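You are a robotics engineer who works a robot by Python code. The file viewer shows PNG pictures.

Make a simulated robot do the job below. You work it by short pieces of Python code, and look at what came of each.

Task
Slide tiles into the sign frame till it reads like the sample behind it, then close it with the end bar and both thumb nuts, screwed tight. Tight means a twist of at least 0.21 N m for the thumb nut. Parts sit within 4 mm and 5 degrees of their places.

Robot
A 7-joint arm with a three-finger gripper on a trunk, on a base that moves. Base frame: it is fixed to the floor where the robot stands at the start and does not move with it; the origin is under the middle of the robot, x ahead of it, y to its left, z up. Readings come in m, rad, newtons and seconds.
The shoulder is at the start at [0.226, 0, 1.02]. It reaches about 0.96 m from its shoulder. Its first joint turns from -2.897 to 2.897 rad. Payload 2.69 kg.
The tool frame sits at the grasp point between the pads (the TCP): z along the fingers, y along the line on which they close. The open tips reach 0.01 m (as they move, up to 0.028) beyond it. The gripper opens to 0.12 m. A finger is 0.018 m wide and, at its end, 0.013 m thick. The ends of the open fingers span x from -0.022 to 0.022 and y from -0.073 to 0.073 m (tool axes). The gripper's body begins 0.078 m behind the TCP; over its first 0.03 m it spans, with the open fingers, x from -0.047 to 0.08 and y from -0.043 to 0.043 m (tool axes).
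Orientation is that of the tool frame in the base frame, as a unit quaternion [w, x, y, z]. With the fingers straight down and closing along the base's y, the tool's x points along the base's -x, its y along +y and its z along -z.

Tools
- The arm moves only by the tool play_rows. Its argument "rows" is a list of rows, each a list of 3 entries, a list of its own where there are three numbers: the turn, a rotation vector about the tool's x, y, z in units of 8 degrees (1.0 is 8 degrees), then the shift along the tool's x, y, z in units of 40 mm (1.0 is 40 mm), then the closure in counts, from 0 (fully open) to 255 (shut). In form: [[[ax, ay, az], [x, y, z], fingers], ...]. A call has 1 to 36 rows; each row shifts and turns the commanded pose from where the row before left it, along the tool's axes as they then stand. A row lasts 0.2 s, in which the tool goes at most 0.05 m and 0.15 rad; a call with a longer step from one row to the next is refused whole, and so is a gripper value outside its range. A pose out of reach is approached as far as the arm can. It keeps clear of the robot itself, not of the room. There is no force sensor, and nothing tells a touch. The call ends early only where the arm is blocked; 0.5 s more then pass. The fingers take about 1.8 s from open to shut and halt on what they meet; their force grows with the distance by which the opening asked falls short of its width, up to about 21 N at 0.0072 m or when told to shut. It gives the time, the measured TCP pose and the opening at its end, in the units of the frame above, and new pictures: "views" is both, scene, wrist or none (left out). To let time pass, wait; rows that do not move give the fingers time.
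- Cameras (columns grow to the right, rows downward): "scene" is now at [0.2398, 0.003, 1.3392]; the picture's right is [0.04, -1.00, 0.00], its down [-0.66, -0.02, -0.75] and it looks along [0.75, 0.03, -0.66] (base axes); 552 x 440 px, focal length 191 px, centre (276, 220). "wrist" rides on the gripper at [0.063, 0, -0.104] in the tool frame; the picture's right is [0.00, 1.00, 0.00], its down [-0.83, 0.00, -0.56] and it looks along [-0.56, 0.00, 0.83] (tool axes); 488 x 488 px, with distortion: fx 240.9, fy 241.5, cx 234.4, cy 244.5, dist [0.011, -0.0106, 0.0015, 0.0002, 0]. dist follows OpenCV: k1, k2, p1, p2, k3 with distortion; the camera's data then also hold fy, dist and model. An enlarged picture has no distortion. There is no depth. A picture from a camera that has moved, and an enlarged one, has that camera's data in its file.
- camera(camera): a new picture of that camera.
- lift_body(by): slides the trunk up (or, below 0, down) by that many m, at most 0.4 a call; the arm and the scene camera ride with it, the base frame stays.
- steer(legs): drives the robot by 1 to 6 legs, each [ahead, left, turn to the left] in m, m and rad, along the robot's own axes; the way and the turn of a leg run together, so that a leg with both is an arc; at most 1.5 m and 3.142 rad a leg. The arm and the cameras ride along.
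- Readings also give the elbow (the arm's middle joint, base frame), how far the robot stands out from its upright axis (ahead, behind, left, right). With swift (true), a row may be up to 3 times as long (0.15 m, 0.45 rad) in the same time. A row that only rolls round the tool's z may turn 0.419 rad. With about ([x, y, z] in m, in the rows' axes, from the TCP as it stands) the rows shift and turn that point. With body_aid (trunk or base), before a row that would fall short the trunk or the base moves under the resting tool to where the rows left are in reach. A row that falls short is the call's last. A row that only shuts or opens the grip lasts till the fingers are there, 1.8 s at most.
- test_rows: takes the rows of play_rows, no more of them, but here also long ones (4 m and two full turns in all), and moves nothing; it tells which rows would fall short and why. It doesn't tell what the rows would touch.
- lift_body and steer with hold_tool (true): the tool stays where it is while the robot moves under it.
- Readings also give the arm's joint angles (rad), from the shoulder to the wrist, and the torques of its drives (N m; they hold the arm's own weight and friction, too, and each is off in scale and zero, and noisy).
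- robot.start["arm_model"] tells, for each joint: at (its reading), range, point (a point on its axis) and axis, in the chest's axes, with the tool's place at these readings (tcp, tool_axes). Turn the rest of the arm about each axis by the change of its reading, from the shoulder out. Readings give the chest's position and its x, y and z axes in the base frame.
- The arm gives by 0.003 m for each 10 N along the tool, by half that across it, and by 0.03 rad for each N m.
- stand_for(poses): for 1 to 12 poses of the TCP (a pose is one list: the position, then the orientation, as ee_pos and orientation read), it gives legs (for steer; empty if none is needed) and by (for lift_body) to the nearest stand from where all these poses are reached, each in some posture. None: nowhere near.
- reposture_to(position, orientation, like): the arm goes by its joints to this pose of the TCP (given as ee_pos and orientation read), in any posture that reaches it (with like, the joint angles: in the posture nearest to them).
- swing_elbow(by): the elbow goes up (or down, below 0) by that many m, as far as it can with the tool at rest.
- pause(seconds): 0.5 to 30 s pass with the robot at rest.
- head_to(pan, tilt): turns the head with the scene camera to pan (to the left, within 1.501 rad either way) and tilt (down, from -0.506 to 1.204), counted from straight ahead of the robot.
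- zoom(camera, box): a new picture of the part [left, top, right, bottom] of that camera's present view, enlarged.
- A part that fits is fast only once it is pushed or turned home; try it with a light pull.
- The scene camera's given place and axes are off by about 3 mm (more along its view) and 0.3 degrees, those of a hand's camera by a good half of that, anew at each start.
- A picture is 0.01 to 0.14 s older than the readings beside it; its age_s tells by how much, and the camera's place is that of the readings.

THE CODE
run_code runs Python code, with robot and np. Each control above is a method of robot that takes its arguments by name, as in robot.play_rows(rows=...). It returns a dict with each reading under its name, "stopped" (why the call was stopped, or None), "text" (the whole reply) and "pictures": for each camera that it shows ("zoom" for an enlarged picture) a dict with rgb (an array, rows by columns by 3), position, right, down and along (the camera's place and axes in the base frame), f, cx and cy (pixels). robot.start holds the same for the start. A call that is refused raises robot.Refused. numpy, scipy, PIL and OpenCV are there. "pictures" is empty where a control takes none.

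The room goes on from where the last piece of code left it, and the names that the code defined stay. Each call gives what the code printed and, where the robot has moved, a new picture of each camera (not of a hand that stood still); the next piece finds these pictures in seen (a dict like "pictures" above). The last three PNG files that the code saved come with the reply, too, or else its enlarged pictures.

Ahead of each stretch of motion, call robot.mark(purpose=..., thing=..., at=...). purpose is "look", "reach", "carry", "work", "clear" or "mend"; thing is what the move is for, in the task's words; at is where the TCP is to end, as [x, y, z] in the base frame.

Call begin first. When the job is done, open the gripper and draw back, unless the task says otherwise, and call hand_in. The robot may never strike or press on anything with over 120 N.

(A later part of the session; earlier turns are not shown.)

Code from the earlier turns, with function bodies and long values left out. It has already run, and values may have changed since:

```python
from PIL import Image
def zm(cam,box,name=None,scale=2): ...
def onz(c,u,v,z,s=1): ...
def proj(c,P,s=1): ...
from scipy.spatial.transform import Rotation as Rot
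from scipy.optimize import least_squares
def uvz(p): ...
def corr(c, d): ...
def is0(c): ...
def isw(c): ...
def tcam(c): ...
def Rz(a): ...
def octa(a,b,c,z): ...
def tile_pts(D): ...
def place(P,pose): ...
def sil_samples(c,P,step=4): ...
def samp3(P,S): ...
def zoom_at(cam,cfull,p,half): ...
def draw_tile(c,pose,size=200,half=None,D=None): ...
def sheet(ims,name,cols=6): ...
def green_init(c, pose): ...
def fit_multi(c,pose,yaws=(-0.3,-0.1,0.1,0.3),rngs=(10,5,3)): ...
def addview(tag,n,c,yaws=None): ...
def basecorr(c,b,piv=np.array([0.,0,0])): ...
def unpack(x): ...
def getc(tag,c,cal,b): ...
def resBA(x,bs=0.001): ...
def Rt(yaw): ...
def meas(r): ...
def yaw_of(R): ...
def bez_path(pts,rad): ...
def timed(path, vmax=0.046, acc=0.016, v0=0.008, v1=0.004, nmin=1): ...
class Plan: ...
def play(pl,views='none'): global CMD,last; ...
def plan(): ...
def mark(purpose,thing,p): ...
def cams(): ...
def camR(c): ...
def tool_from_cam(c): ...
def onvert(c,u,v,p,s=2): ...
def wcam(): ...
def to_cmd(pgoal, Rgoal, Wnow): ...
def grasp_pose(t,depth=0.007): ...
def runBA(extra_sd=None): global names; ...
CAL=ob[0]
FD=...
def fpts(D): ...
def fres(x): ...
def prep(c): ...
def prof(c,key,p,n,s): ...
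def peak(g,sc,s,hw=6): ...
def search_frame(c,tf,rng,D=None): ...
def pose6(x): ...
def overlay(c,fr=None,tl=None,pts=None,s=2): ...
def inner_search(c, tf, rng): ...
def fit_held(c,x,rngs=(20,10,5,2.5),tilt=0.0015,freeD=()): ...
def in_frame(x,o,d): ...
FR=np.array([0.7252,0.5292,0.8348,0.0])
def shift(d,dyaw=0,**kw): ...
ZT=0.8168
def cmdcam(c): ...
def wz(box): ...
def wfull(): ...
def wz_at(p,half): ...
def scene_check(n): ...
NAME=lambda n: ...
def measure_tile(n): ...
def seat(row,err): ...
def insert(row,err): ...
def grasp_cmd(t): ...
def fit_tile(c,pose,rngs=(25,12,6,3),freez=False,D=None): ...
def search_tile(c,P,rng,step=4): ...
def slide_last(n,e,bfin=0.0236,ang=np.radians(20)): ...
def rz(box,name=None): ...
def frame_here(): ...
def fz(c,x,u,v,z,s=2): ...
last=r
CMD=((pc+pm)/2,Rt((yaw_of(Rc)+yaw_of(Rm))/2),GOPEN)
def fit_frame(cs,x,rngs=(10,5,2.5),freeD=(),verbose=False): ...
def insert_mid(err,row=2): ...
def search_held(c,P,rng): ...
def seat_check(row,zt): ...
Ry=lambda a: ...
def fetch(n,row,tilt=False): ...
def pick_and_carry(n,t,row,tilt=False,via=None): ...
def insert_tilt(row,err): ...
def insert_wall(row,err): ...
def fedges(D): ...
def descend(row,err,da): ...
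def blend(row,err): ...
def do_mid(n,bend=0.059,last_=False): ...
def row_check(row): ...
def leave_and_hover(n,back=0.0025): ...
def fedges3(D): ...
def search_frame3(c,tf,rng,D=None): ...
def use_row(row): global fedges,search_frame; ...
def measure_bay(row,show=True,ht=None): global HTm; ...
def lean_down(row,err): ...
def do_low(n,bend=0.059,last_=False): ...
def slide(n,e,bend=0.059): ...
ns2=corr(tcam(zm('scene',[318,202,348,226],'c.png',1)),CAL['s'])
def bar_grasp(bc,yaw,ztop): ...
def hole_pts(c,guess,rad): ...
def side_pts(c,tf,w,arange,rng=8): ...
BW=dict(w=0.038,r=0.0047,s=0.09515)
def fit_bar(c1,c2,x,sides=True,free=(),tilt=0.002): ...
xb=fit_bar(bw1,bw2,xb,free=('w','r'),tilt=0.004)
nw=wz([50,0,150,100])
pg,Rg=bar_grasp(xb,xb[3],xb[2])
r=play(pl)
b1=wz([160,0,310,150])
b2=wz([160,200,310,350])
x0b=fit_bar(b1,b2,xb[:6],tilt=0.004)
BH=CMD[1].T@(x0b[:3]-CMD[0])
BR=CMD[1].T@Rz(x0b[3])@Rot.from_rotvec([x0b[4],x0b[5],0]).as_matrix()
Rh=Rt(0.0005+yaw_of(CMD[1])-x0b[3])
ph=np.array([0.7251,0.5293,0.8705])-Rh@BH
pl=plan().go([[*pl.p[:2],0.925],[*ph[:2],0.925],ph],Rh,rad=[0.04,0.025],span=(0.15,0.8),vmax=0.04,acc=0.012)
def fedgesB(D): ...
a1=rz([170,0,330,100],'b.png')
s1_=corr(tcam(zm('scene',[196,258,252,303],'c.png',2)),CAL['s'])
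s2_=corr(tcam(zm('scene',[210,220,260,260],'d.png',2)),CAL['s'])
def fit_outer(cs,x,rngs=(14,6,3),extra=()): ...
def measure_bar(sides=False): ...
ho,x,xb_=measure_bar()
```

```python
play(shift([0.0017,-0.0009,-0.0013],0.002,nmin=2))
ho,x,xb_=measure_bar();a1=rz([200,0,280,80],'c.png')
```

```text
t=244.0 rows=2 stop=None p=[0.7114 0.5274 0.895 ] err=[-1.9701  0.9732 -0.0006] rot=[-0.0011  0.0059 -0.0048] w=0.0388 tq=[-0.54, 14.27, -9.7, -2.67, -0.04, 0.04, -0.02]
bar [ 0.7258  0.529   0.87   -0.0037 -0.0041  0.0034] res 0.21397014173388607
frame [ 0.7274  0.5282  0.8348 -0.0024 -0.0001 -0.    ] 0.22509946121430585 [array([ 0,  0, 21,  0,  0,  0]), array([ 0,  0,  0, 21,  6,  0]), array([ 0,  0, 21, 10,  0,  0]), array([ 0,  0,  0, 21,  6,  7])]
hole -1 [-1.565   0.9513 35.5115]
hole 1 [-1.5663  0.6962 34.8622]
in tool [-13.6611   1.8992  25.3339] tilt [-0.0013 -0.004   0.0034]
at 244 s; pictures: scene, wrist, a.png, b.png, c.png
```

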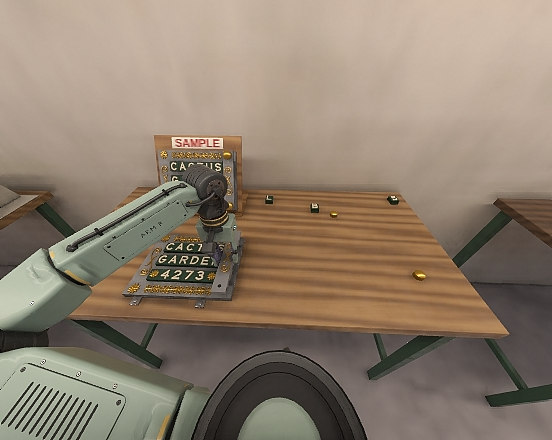

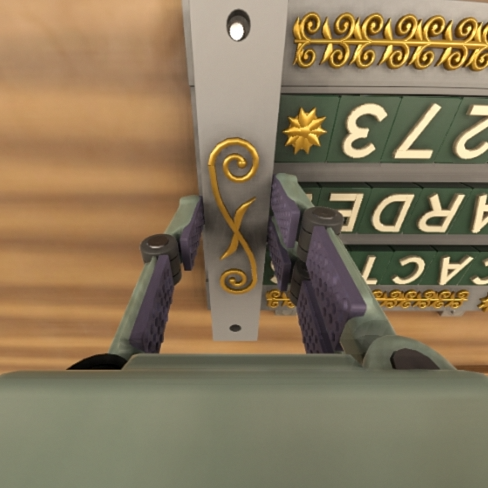

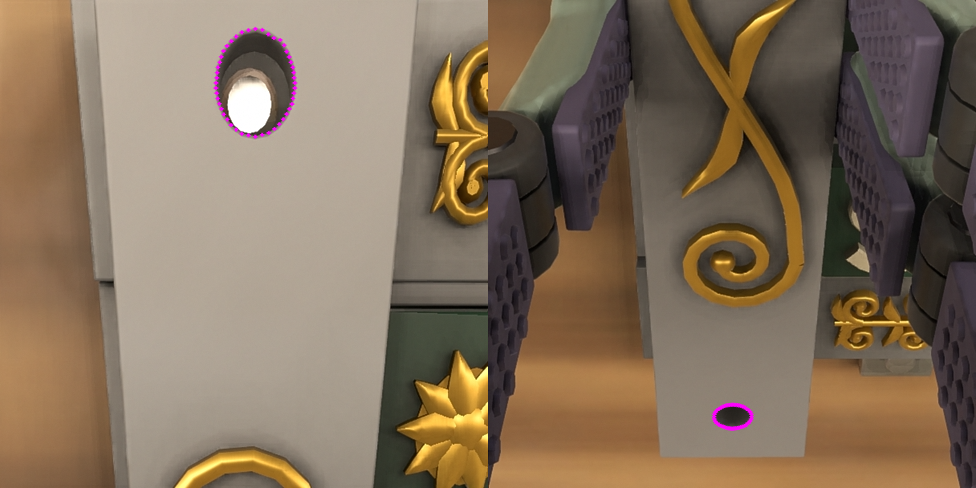

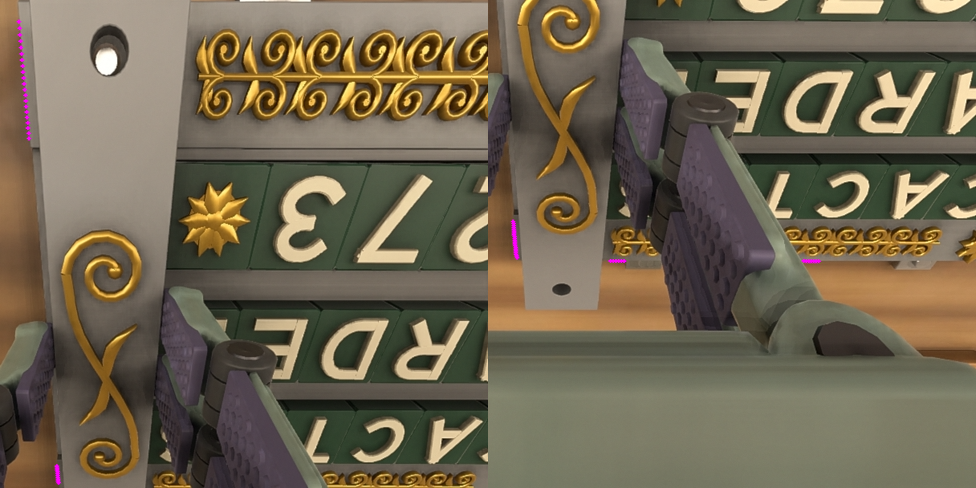

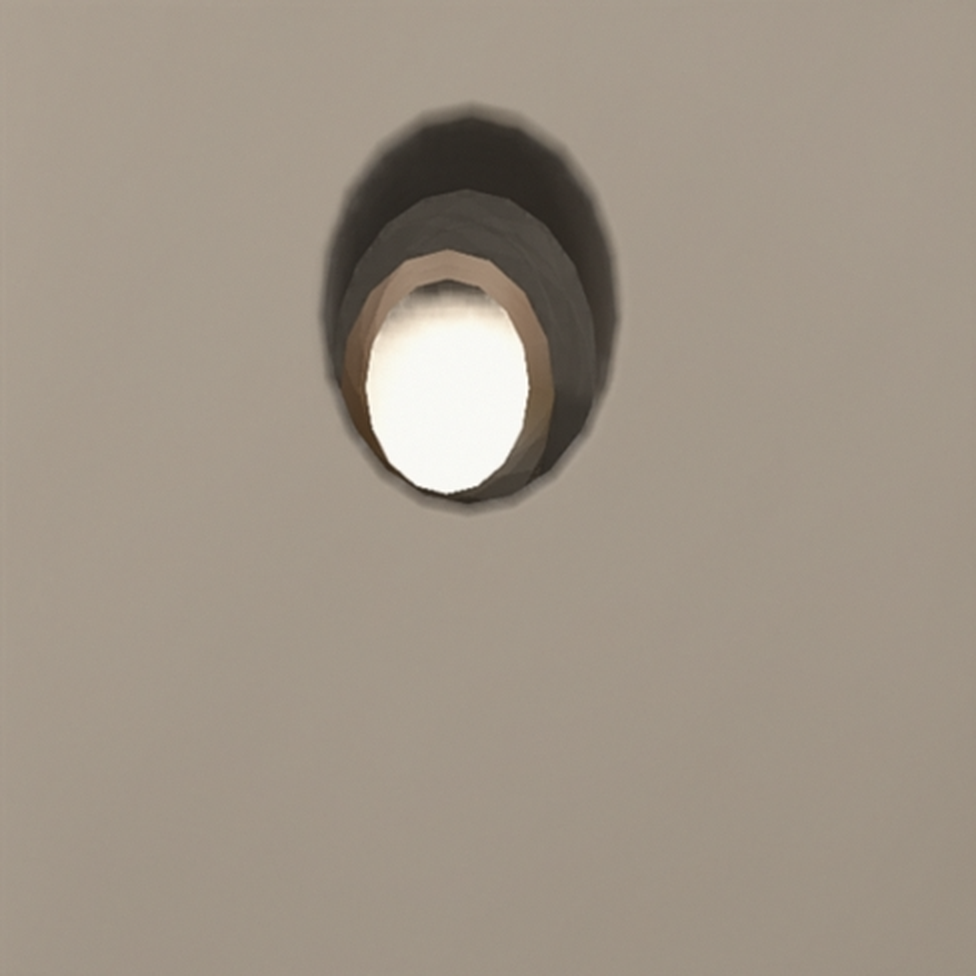

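```python
pl=plan();p0=pl.p.copy()
for d in ([0.0002,-0.0006,-0.0015],[0.0002,-0.0006,-0.0045],[0.0002,-0.0006,-0.008]): pl.step(p0+d,pl.R,pl.g)
play(pl);ho,x,xb_=measure_bar();a1=rz([200,0,280,80],'c.png')
```

```text
t=245.0 rows=3 stop=None p=[0.7117 0.5271 0.887 ] err=[-1.838   1.2737 -0.0006] rot=[ 0.0008  0.0063 -0.0028] w=0.0388 tq=[-0.57, 14.78, -9.86, -1.74, -0.15, 0.09, -0.11]
bar [ 0.7248  0.527   0.8609 -0.0006 -0.0009  0.0035] res 0.22987545459838393
frame [ 0.7251  0.5276  0.8348 -0.0008  0.0002  0.    ] 0.16332799946714396 [array([ 0,  0, 20,  0,  0,  0]), array([ 0,  0,  0, 21,  6,  0]), array([ 0,  0, 21,  5,  0,  0]), array([ 0,  0,  0, 21,  6,  9])]
hole -1 [-0.298  -0.6447 26.4489]
hole 1 [-0.2992 -0.6079 25.7823]
in tool [-13.6395   1.9077  25.4279] tilt [ 0.0002 -0.001   0.0035]
at 245 s; pictures: scene, wrist, a.png, b.png, c.png
```

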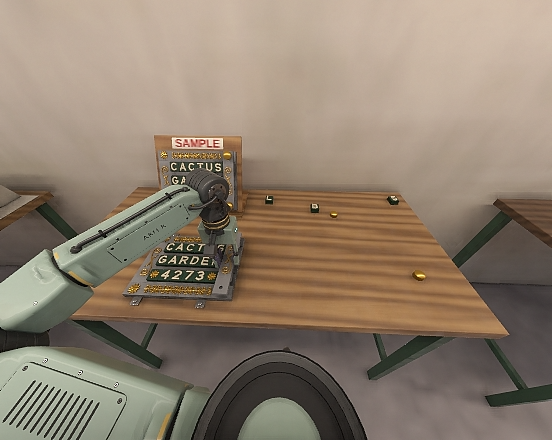

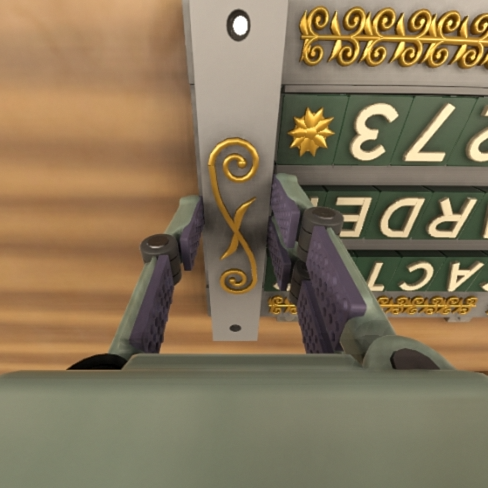

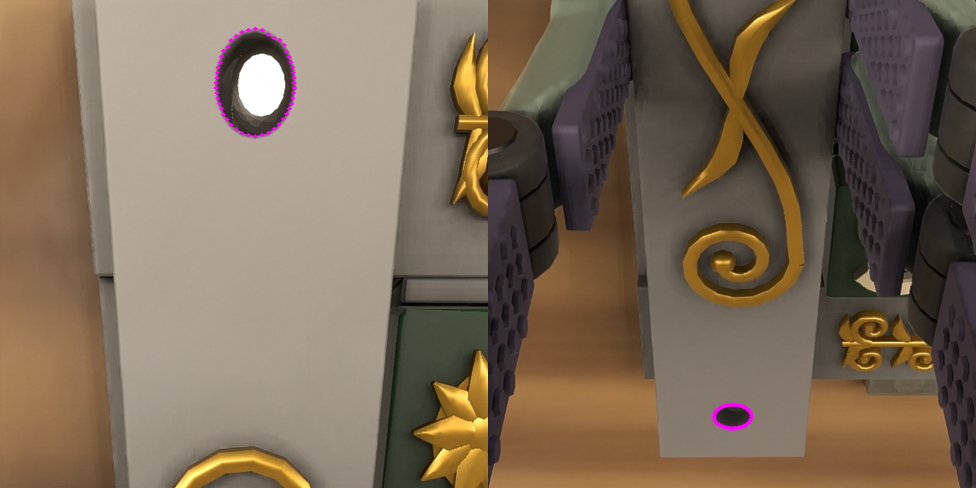

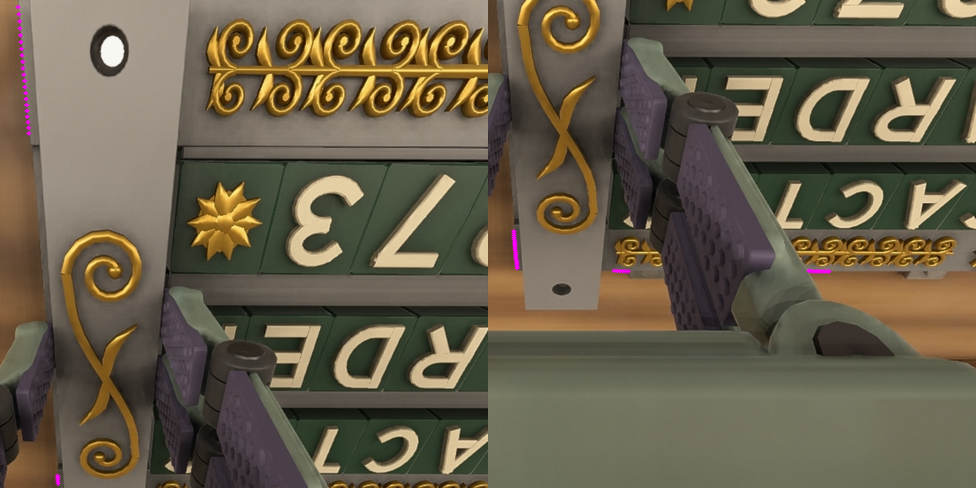

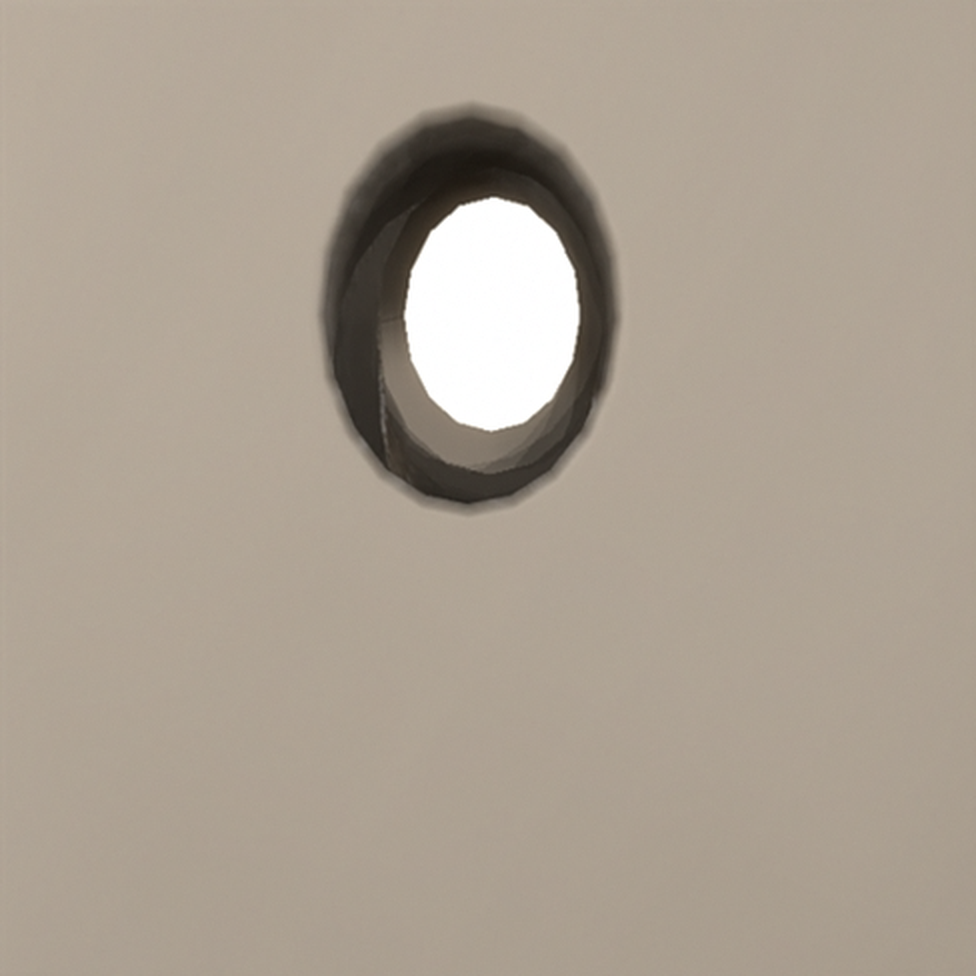

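```python
pl=shift([0,0.0007,-0.0096],nmin=3);mark('carry','end bar',pl.p);play(pl)
ho,x,xb_=measure_bar()
assert abs(ho[0,2]-ho[1,2])<0.003 and ho[:,2].mean()<0.0185
mark('clear','end bar',pl.p);play(plan().grip(160).grip(160))
s1_=corr(tcam(zm('scene',[196,258,252,303],'c.png',2)),CAL['s']);s2_=corr(tcam(zm('scene',[210,220,260,260],'d.png',2)),CAL['s'])
```

```text
t=245.8 rows=3 stop=None p=[0.7118 0.5287 0.8764] err=[-1.7902  2.0961 -1.0006] rot=[ 0.0032  0.0047 -0.0028] w=0.0388 tq=[-1.06, 14.29, -9.25, -1.75, 0.05, 0.09, -0.12]
bar [ 0.7259  0.5296  0.8507 -0.0005  0.0023  0.0031] res 1.4746693094254346
frame [ 0.7258  0.5293  0.8348 -0.002   0.0005  0.0001] 0.21363240382095092 [array([ 0,  0, 18,  0,  0,  0]), array([ 0,  0,  0, 21,  6,  0]), array([ 0,  0, 19,  0,  0,  0]), array([ 0,  0,  0, 21,  6,  9])]
hole -1 [ 0.1664  0.1014 16.2122]
hole 1 [ 0.1653  0.3942 15.6372]
in tool [-13.2715   1.8065  25.5966] tilt [0.0015 0.0019 0.003 ]
t=246.5 rows=2 stop=None p=[0.7118 0.5284 0.8761] err=[-1.8103  1.8734 -1.3006] rot=[ 0.0059  0.0011 -0.0008] w=0.0448 tq=[-1.32, 13.39, -8.11, -1.72, 0.04, -0.16, -0.07]
at 247 s; pictures: scene, wrist, b.png, c.png, d.png
```

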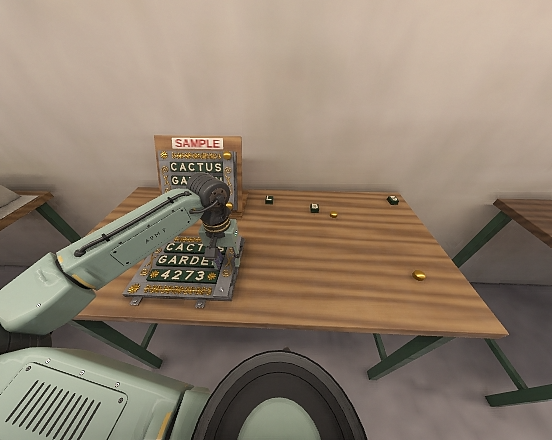

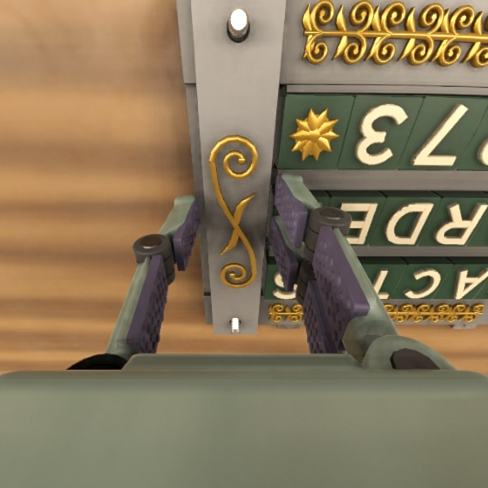

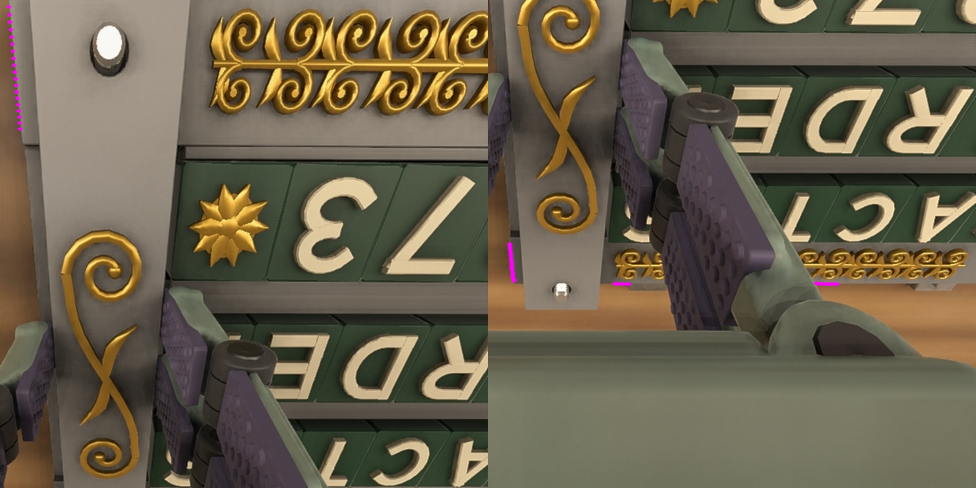

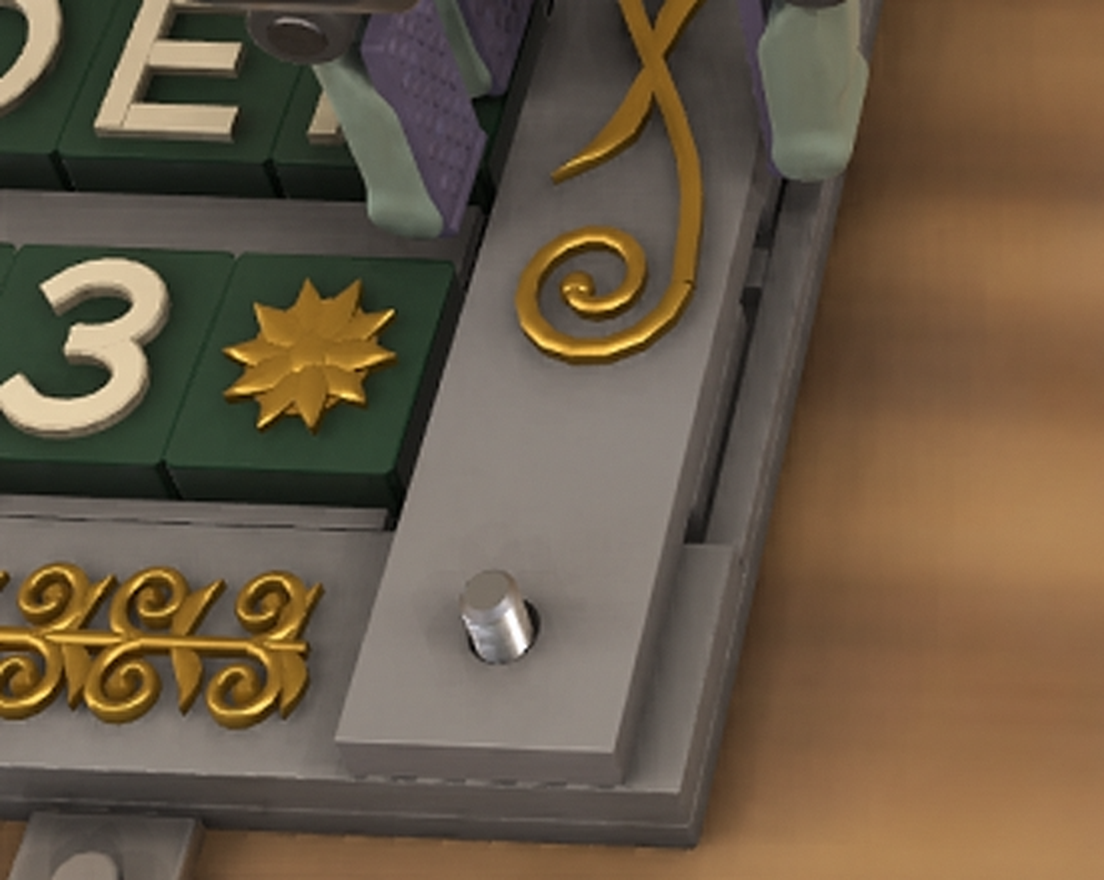

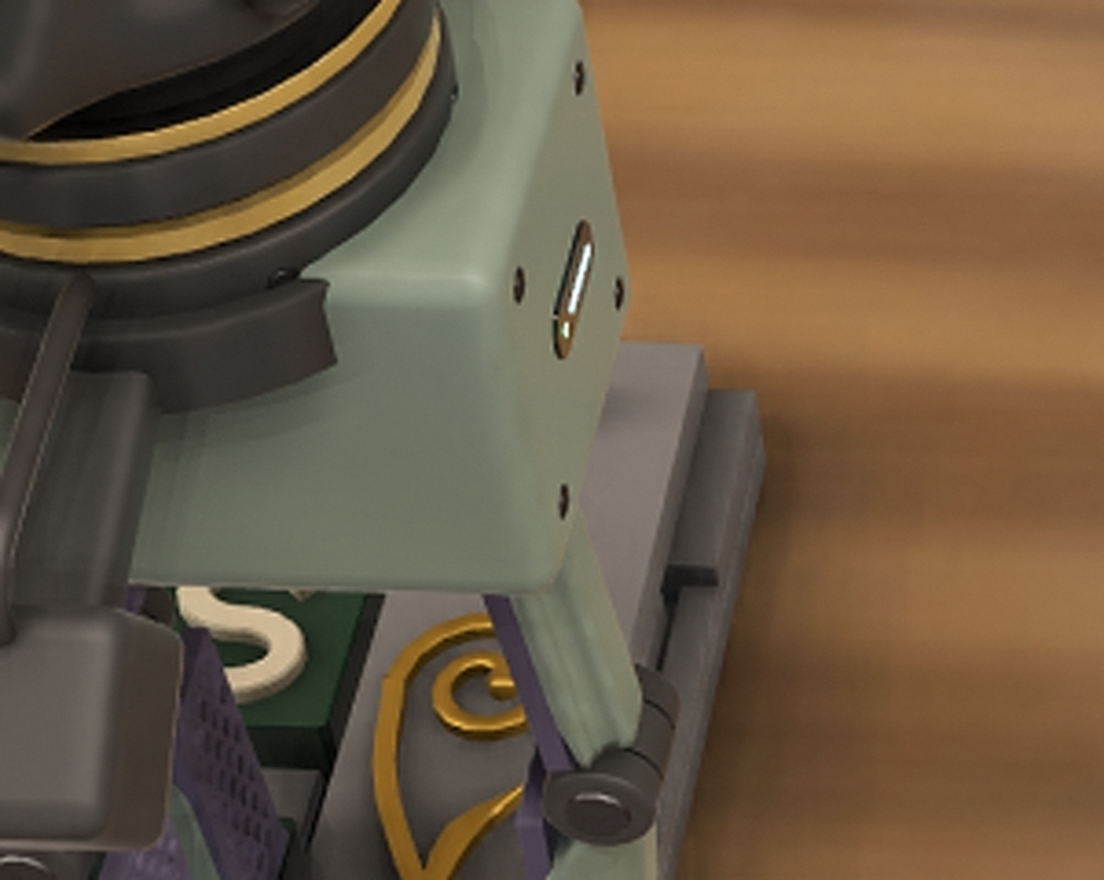

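```python
def deca(R,z,ph): 
    a=ph+np.pi/10+np.arange(10)*np.pi/5;return np.stack([R*np.cos(a),R*np.sin(a),np.full(10,z)],1)  # ph: a flat's normal
nS=corr(tcam(zm('scene',[405,264,435,287],'a.png',2)),CAL['s'])
topv=[(232,146),(234,381),(345,601),(520,736),(694,742),(816,621),(835,405),(745,166)];botv=[(775,751),(892,641),(915,441),(833,227)]
for z in (0.831,0.833,0.835):
    P=np.array([onz(nw,*q,z,2) for q in topv]);c_=least_squares(lambda y:np.hypot(P[:,0]-y[0],P[:,1]-y[1])-y[2],[.71,-.05,.017]).x
    an=np.arctan2(P[:,1]-c_[1],P[:,0]-c_[0]);print(z,c_,np.degrees(an),[onvert(nw,*b_,P[i]) for b_,i in zip(botv,(4,5,6,7))])
```

```text
0.831 [ 0.717  -0.0531  0.0162] [-122.5282  -86.8582  -51.5019  -15.1917   20.8634   57.2352   93.0383  128.4638] [np.float64(0.8179904106465403), np.float64(0.8173957074501431), np.float64(0.8168234255571286), np.float64(0.8172597501922393)]
0.833 [ 0.7172 -0.0523  0.016 ] [-122.5282  -86.8582  -51.5019  -15.1917   20.8634   57.2352   93.0383  128.4638] [np.float64(0.8201516702777059), np.float64(0.8195643386912417), np.float64(0.8189991504861587), np.float64(0.819430066683861)]
0.835 [ 0.7174 -0.0514  0.0158] [-122.5282  -86.8583  -51.5019  -15.1917   20.8634   57.2352   93.0383  128.4638] [np.float64(0.8223129299088714), np.float64(0.8217329699323404), np.float64(0.8211748754151887), np.float64(0.8216003831754828)]
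at 247 s; pictures: a.png
```

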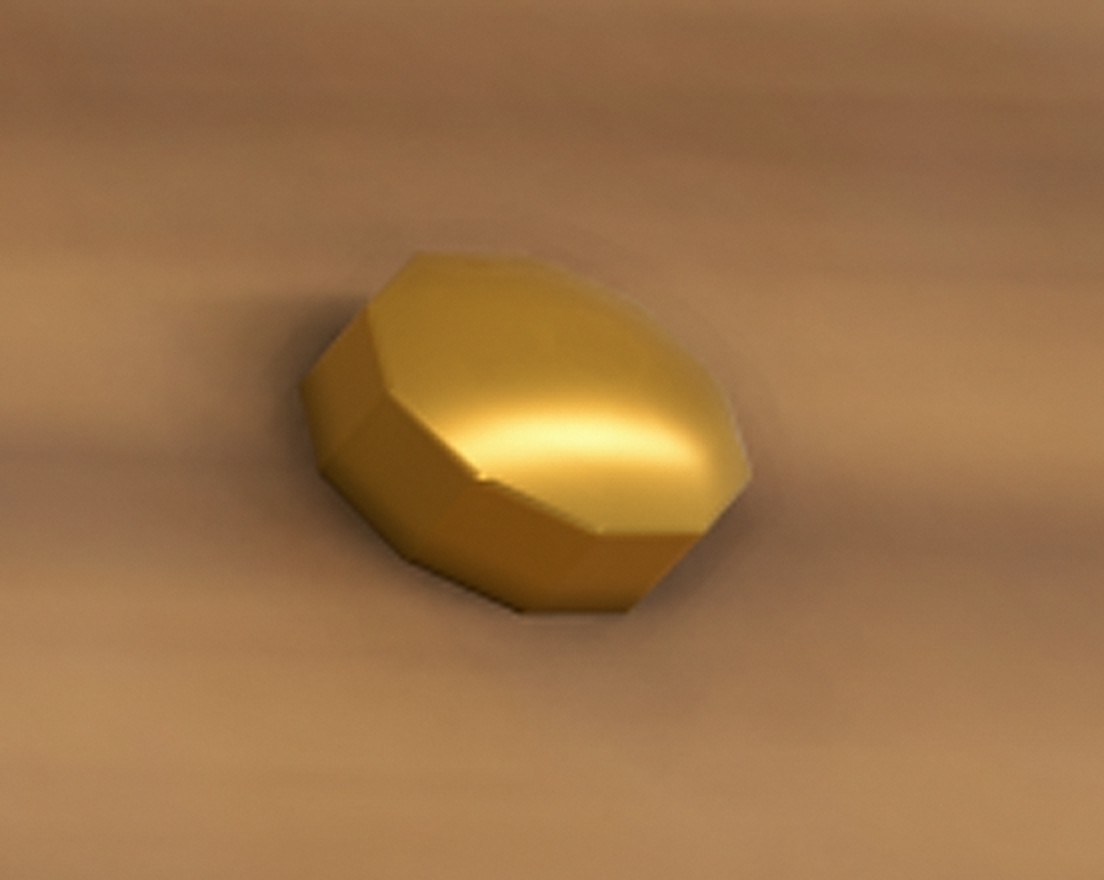

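```python
def fit_nut_pts(c,top,bot,g,s=2,zb=None):
    def rs(y):
        out=[]
        for pts,z in((top,y[4]+y[5]),(bot,y[4])):
            uv=proj(c,deca(y[3],z,y[2])+[y[0],y[1],0],s)
            for q in pts: d=uv-q;out+=list(d[np.argmin((d**2).sum(1))])
        return np.r_[out,(y[3]-0.016)/0.00002] if zb is None else np.r_[out,(y[4]-zb)/0.00002]
    so=least_squares(rs,g,x_scale=[1e-3,1e-3,.05,1e-3,1e-3,1e-3]);print(so.x,np.sqrt(np.mean(so.fun**2)));return so.x
tp_=[(413,253),(368,306),(391,393),(482,478),(600,533),(699,533),(751,472)];bt_=[(301,382),(321,468),(410,559),(524,612),(627,612)]
p=onz(nS,560,395,0.8305,2)
N2=fit_nut_pts(nS,tp_,bt_,[p[0],p[1],0.05,.016,ZT,.0135],zb=ZT)
p=onz(ns2,290,208,0.8305)
N1=min((fit_nut_pts(ns2,[(250,233),(288,244),(326,244),(350,231),(353,213),(228,215)],[(221,246),(243,273),(279,285),(314,285),(339,272)],[p[0],p[1],ph_,.016,ZT,.0135],s=1,zb=ZT) for ph_ in (0,.2,.4)),key=lambda y:abs(y[3]-.016))
print(last['text'])
```

```text
[ 0.7148 -0.053   0.061   0.0158  0.8168  0.0136] 1.9352065143855157
[0.9935 0.1541 0.0652 0.0158 0.8168 0.0129] 2.008481267355349
[0.9935 0.1541 0.0652 0.0158 0.8168 0.0129] 2.0084812673553576
[0.9935 0.1541 0.0652 0.0158 0.8168 0.0129] 2.0084812673553345
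time: 246.5
ee_pos: [0.8555, 0.2323, 0.8761]
orientation: [0.0, 0.184, 0.983, 0.003]
gripper_width: 0.0448
joint angles: [-1.524, 1.688, 1.368, 2.169, -1.78, -1.674, -0.663]
joint torques: [-1.32, 13.39, -8.11, -1.72, 0.04, -0.16, -0.07]
elbow: [0.6452, 0.5218, 1.0684]
joints allow a turn about the tool's z of: [3.665, -2.269]
trunk travel left (down, up): [-0.596, 0.017]
robot x, y, heading: [0.2599, 0.2875, -0.369]
stands out: [0.63, 0.306, 0.425, 0.306]
chest position: [0.3748, 0.2437, 1.0203]
chest axes: [[0.9334, -0.3589, 0.0001], [0.3589, 0.9334, 0.0001], [-0.0002, -0.0001, 1.0]]
head pan, tilt: [0.035, 0.726]
at 247 s; pictures: none, as the robot has not moved
```

```python
AX=np.array([-0.0023,0.0019,0])   # the hand's true roll axis in the tool frame as the wrist camera gives it
def nut_hover(N,yaw,z=0.882):
    R=Rt(yaw);p=np.array([N[0],N[1],0])-np.array([0.0023,0.0019,0]);p[2]=z;return p,R
ph,Rg=nut_hover(N2,N2[2]+np.pi/10+np.pi/5);pl=plan();mark('reach','thumb nut',ph-[0,0,0.028])
pl.go([[*pl.p[:2],0.918],[*ph[:2],0.918],ph],Rg,g=150,rad=[0.025,0.06],span=(0.15,0.9),gat=0.1)
tr=robot.test_rows(rows=pl.rows)['text'];print(tr);assert 'every row' in tr
play(pl);print(last['joint angles'])
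nz=wz([185,135,285,235]);Image.fromarray(nz['rgb']).resize((976,976),Image.LANCZOS).save('a.png')
sg=corr(tcam(zm('scene',[190,228,262,304],'c.png',2)),CAL['s'])
```

```text
every row is in reach
t=250.3 rows=16 stop=None p=[ 0.7113 -0.053   0.8792] err=[-1.2147  1.9142 -2.8   ] rot=[0.0021 0.0069 0.0002] w=0.0496 tq=[-1.22, 18.73, -9.84, -2.46, -0.07, 0.12, -0.06]
[0.068, 1.876, 1.628, 1.588, -1.885, -1.511, -2.635]
at 250 s; pictures: scene, wrist, a.png, c.png
```

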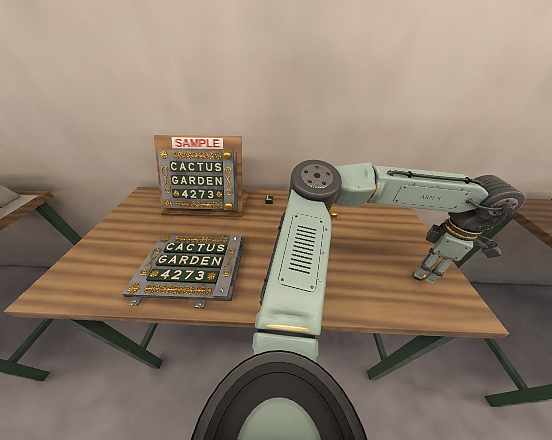

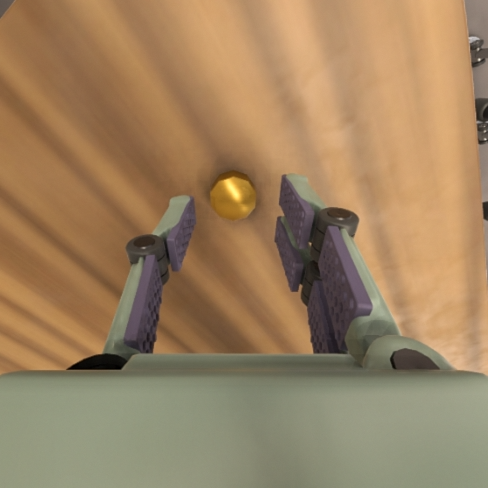

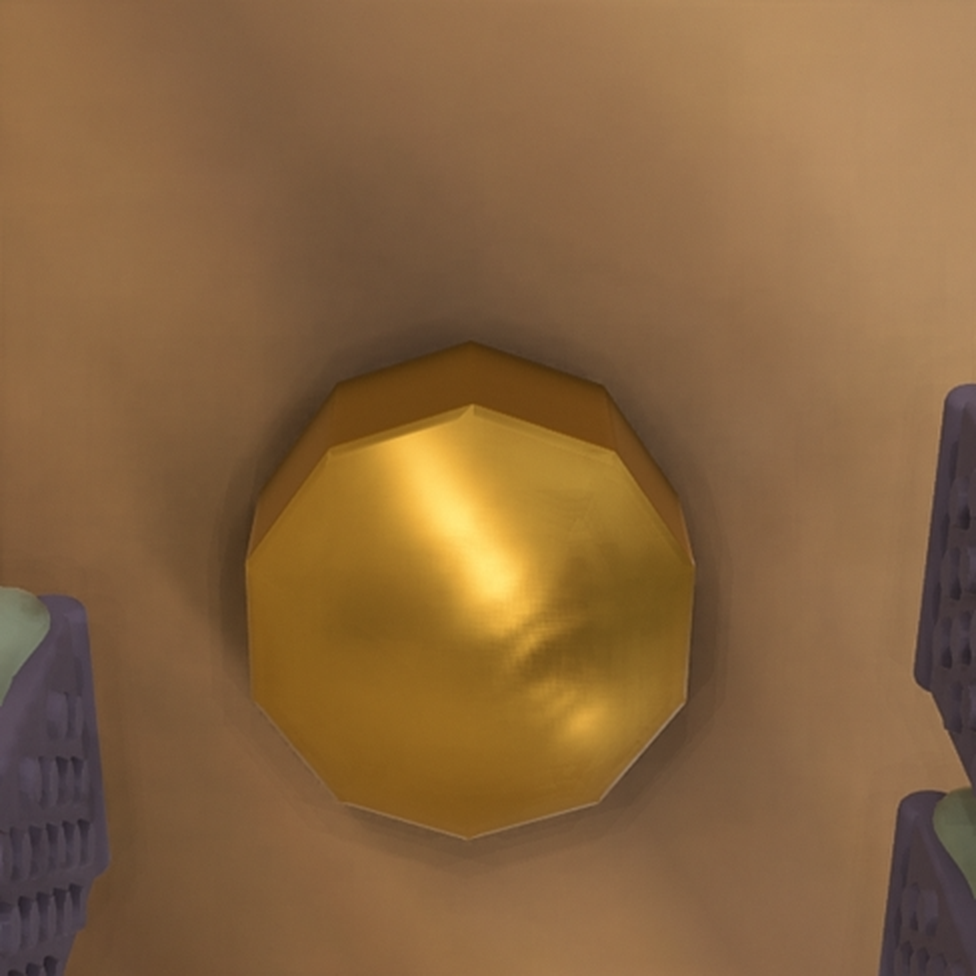

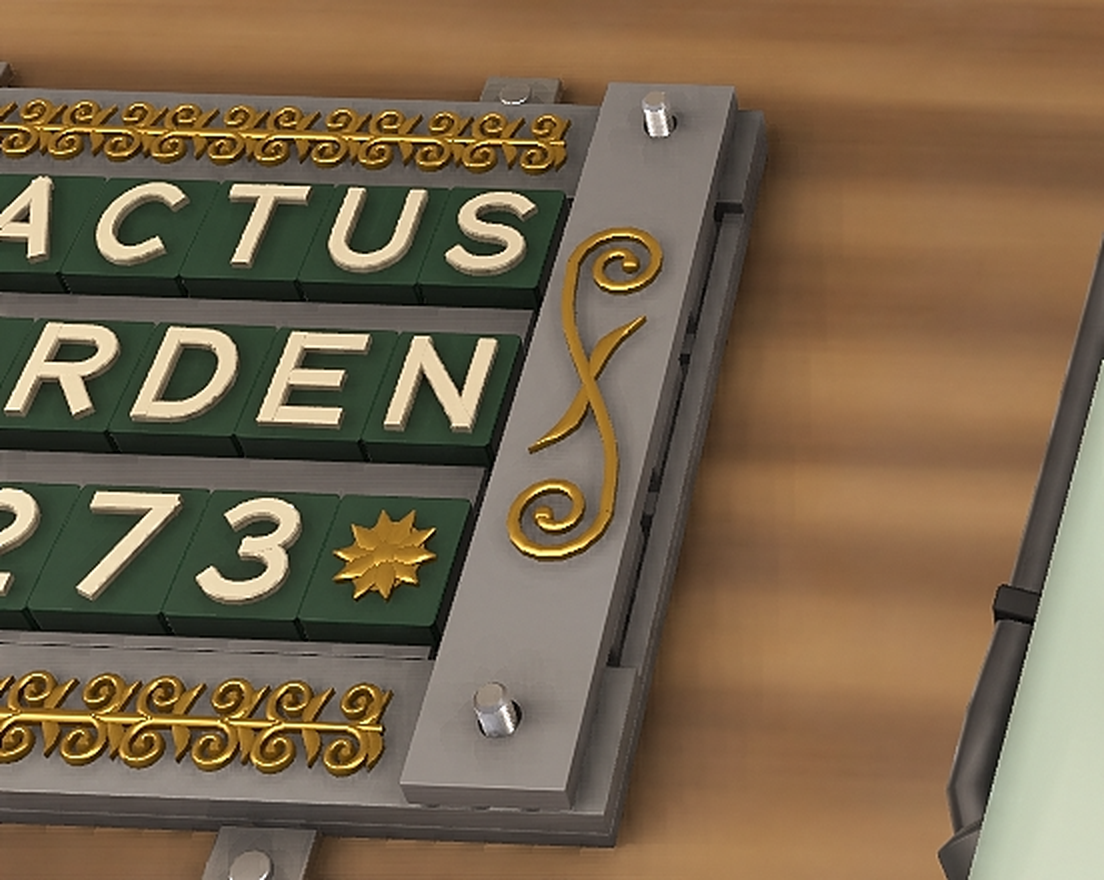

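```python
tp_=[(473,405),(615,451),(694,565),(686,702),(599,802),(469,839),(341,801),(254,702),(247,566),(330,451)];bt_=[(472,341),(605,385),(680,497),(337,384),(260,497)]
p=onz(nz,470,630,0.833,2)
Nn=fit_nut_pts(nz,tp_,bt_,[p[0],p[1],N2[2],.016,ZT+.002,.0135])
print('in tool',CMD[1].T@(np.array([Nn[0],Nn[1],Nn[4]])-CMD[0])*1000)
xs=fit_outer([sg],FR)[0]
for nm,q,z in (('S1',(490,697),FD['sh']),('S2',(653,101),FD['sh']),('bar nr',(569,794),0.01),('bar nl',(401,786),0.01),('bar fr',(735,86),0.01),('bar fl',(608,83),0.01)): print(nm,fz(sg,xs,*q,z))
```

```text
[ 0.7142 -0.0521  0.0595  0.016   0.821   0.0135] 1.2808999397391212
in tool [-3.3062  0.0361 60.9941]
frame [ 0.7257  0.5247  0.8348  0.0008 -0.0001  0.    ] 0.1140884722774321 [array([ 0,  0, 21, 19,  6, 56])]
S1 [-96.4023   4.0279  22.4566]
S2 [92.8204  4.426  22.4566]
bar nr [-112.7728  -16.1499   10.    ]
bar nl [-112.4562   23.0718   10.    ]
bar fr [111.5652 -15.1921  10.    ]
bar fl [111.2578  23.8949  10.    ]
at 250 s; pictures: none, as the robot has not moved
```

```python
GN=215
def grab_nut(nt,dyaw,stud,yaw_end,zh):
    global NH
    pl=plan();pg=pl.p+pl.R@(nt-AX-[0,0,0.0357]);mark('reach','thumb nut',pg)
    pl.go([pg],Rz(dyaw)@pl.R,acc=0.008,nmin=3).grip(GN);r=play(pl);assert 0.028<r['gripper_width']<0.034
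    ph=np.array([stud[0],stud[1],zh]);mark('carry','thumb nut',ph-[0,0,0.01])
    pl=plan().go([[*pl.p[:2],0.918],[*ph[:2],0.918],ph],Rt(yaw_end),rad=[0.04,0.025],span=(0.1,0.85))
    tr=robot.test_rows(rows=pl.rows)['text'];assert 'every row' in tr,tr
    play(pl);print(last['joint angles'])
STUD={1:np.array([0.7251-0.0951-0.0015,0.5274]),2:np.array([0.7251+0.0951-0.0015,0.5274])}
grab_nut(np.array([-0.0035,0.0,0.0615]),0.0,STUD[1],2.2,0.8344+0.0225+0.0357+0.004)
nz=rz([175,140,295,260],'a.png');s1_=corr(tcam(zm('scene',[196,258,252,303],'c.png',2)),CAL['s'])
```

```text
t=252.2 rows=4 stop=None p=[ 0.7131 -0.0526  0.8544] err=[-1.6765  2.3006 -1.8   ] rot=[0.0021 0.0069 0.0002] w=0.0309 tq=[-0.82, 18.66, -9.86, -2.24, -0.11, 0.08, -0.06]
Traceback (most recent call last):
  File "code91", line 12, in <module>
    grab_nut(np.array([-0.0035,0.0,0.0615]),0.0,STUD[1],2.2,0.8344+0.0225+0.0357+0.004)
    ~~~~~~~~^^^^^^^^^^^^^^^^^^^^^^^^^^^^^^^^^^^^^^^^^^^^^^^^^^^^^^^^^^^^^^^^^^^^^^^^^^^
  File "code91", line 9, in grab_nut
    tr=robot.test_rows(rows=pl.rows)['text'];assert 'every row' in tr,tr
                                                    ^^^^^^^^^^^^^^^^^
AssertionError: would fall short: row 11, 12, 13, 14 (row 11: the arm would meet the robot's body; short by 0.026 m and 0.052 rad; another posture of the arm reaches the last pose; with body_aid the robot looks for a place from which the rows are in reach)
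at 252 s; pictures: scene, wrist
```

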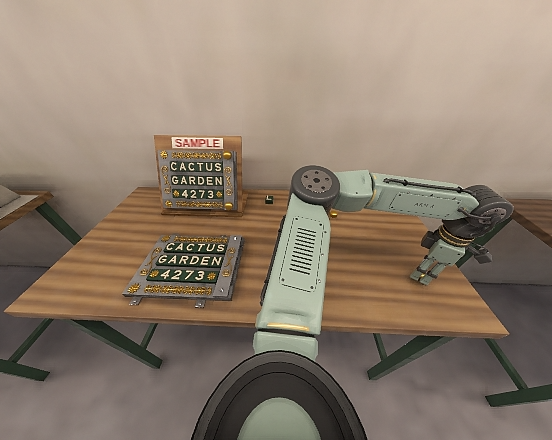

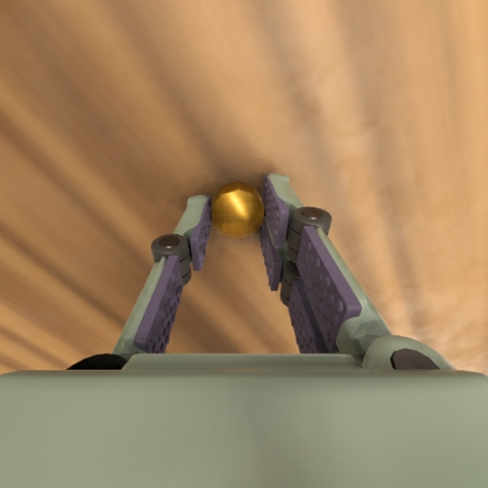

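```python
def roll(pl,ang,dz=0,step=0.40,g=None):
    n=max(1,int(np.ceil(abs(ang)/step)));R0=pl.R.copy();p0=pl.p.copy()
    for i in range(1,n+1): pl.step(p0+[0,0,dz*i/n],R0@Rz(ang*i/n),pl.g if g is None else g)   # ang>0: clockwise from above
    return pl
zh=0.8344+0.0225+0.0357+0.004;ph=np.array([*STUD[1],zh])
for bow,ye,sp in ((0.70,2.2,(0.35,0.95)),(0.72,2.1,(0.4,0.95)),(0.70,1.9,(0.4,0.95))):
    pl=plan().go([[*pl.p[:2],0.918]if False else [*CMD[0][:2],0.918],[bow,0.33,0.918],[*ph[:2],0.918],ph],Rt(ye),rad=[0.04,0.12,0.025],span=sp);n=len(pl.rows)
    roll(pl,5.7);print(bow,ye,n,len(pl.rows),robot.test_rows(rows=pl.rows)['text'])
```

```text
0.7 2.2 17 32 every row is in reach
0.72 2.1 17 32 every row is in reach
0.7 1.9 17 32 every row is in reach
at 252 s; pictures: scene, wrist
```

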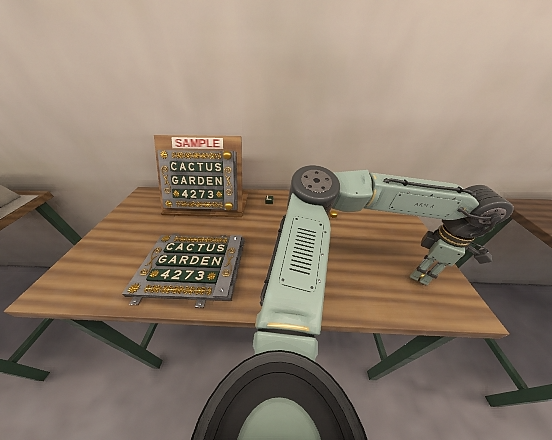

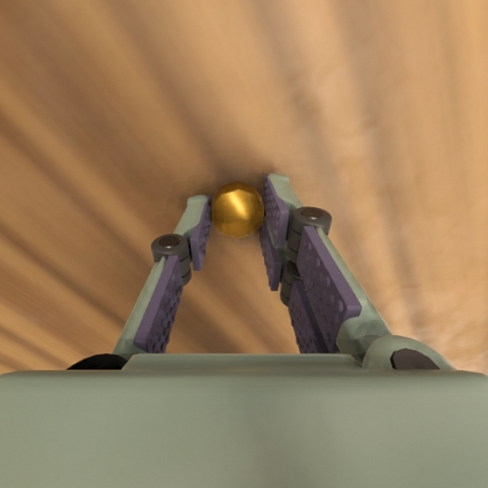

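```python
mark('carry','thumb nut',ph-[0,0,0.01])
pl=plan().go([[*CMD[0][:2],0.918],[0.70,0.33,0.918],[*ph[:2],0.918],ph],Rt(2.05),rad=[0.04,0.12,0.025],span=(0.4,0.95));play(pl);print(last['joint angles'])
nz=rz([175,140,295,260],'a.png');nf=rz([90,20,400,330],'b.png');s1_=corr(tcam(zm('scene',[196,258,252,303],'c.png',2)),CAL['s'])
```

```text
t=256.1 rows=17 stop=None p=[0.6277 0.5276 0.8953] err=[-0.8334  0.1956 -1.3   ] rot=[ 0.0021  0.0056 -0.0053] w=0.0309 tq=[-0.9, 12.17, -8.13, -2.84, -0.11, 0.14, -0.08]
[-1.77, 1.758, 1.274, 2.381, -1.915, -1.641, -2.688]
at 256 s; pictures: scene, wrist, a.png, b.png, c.png
```

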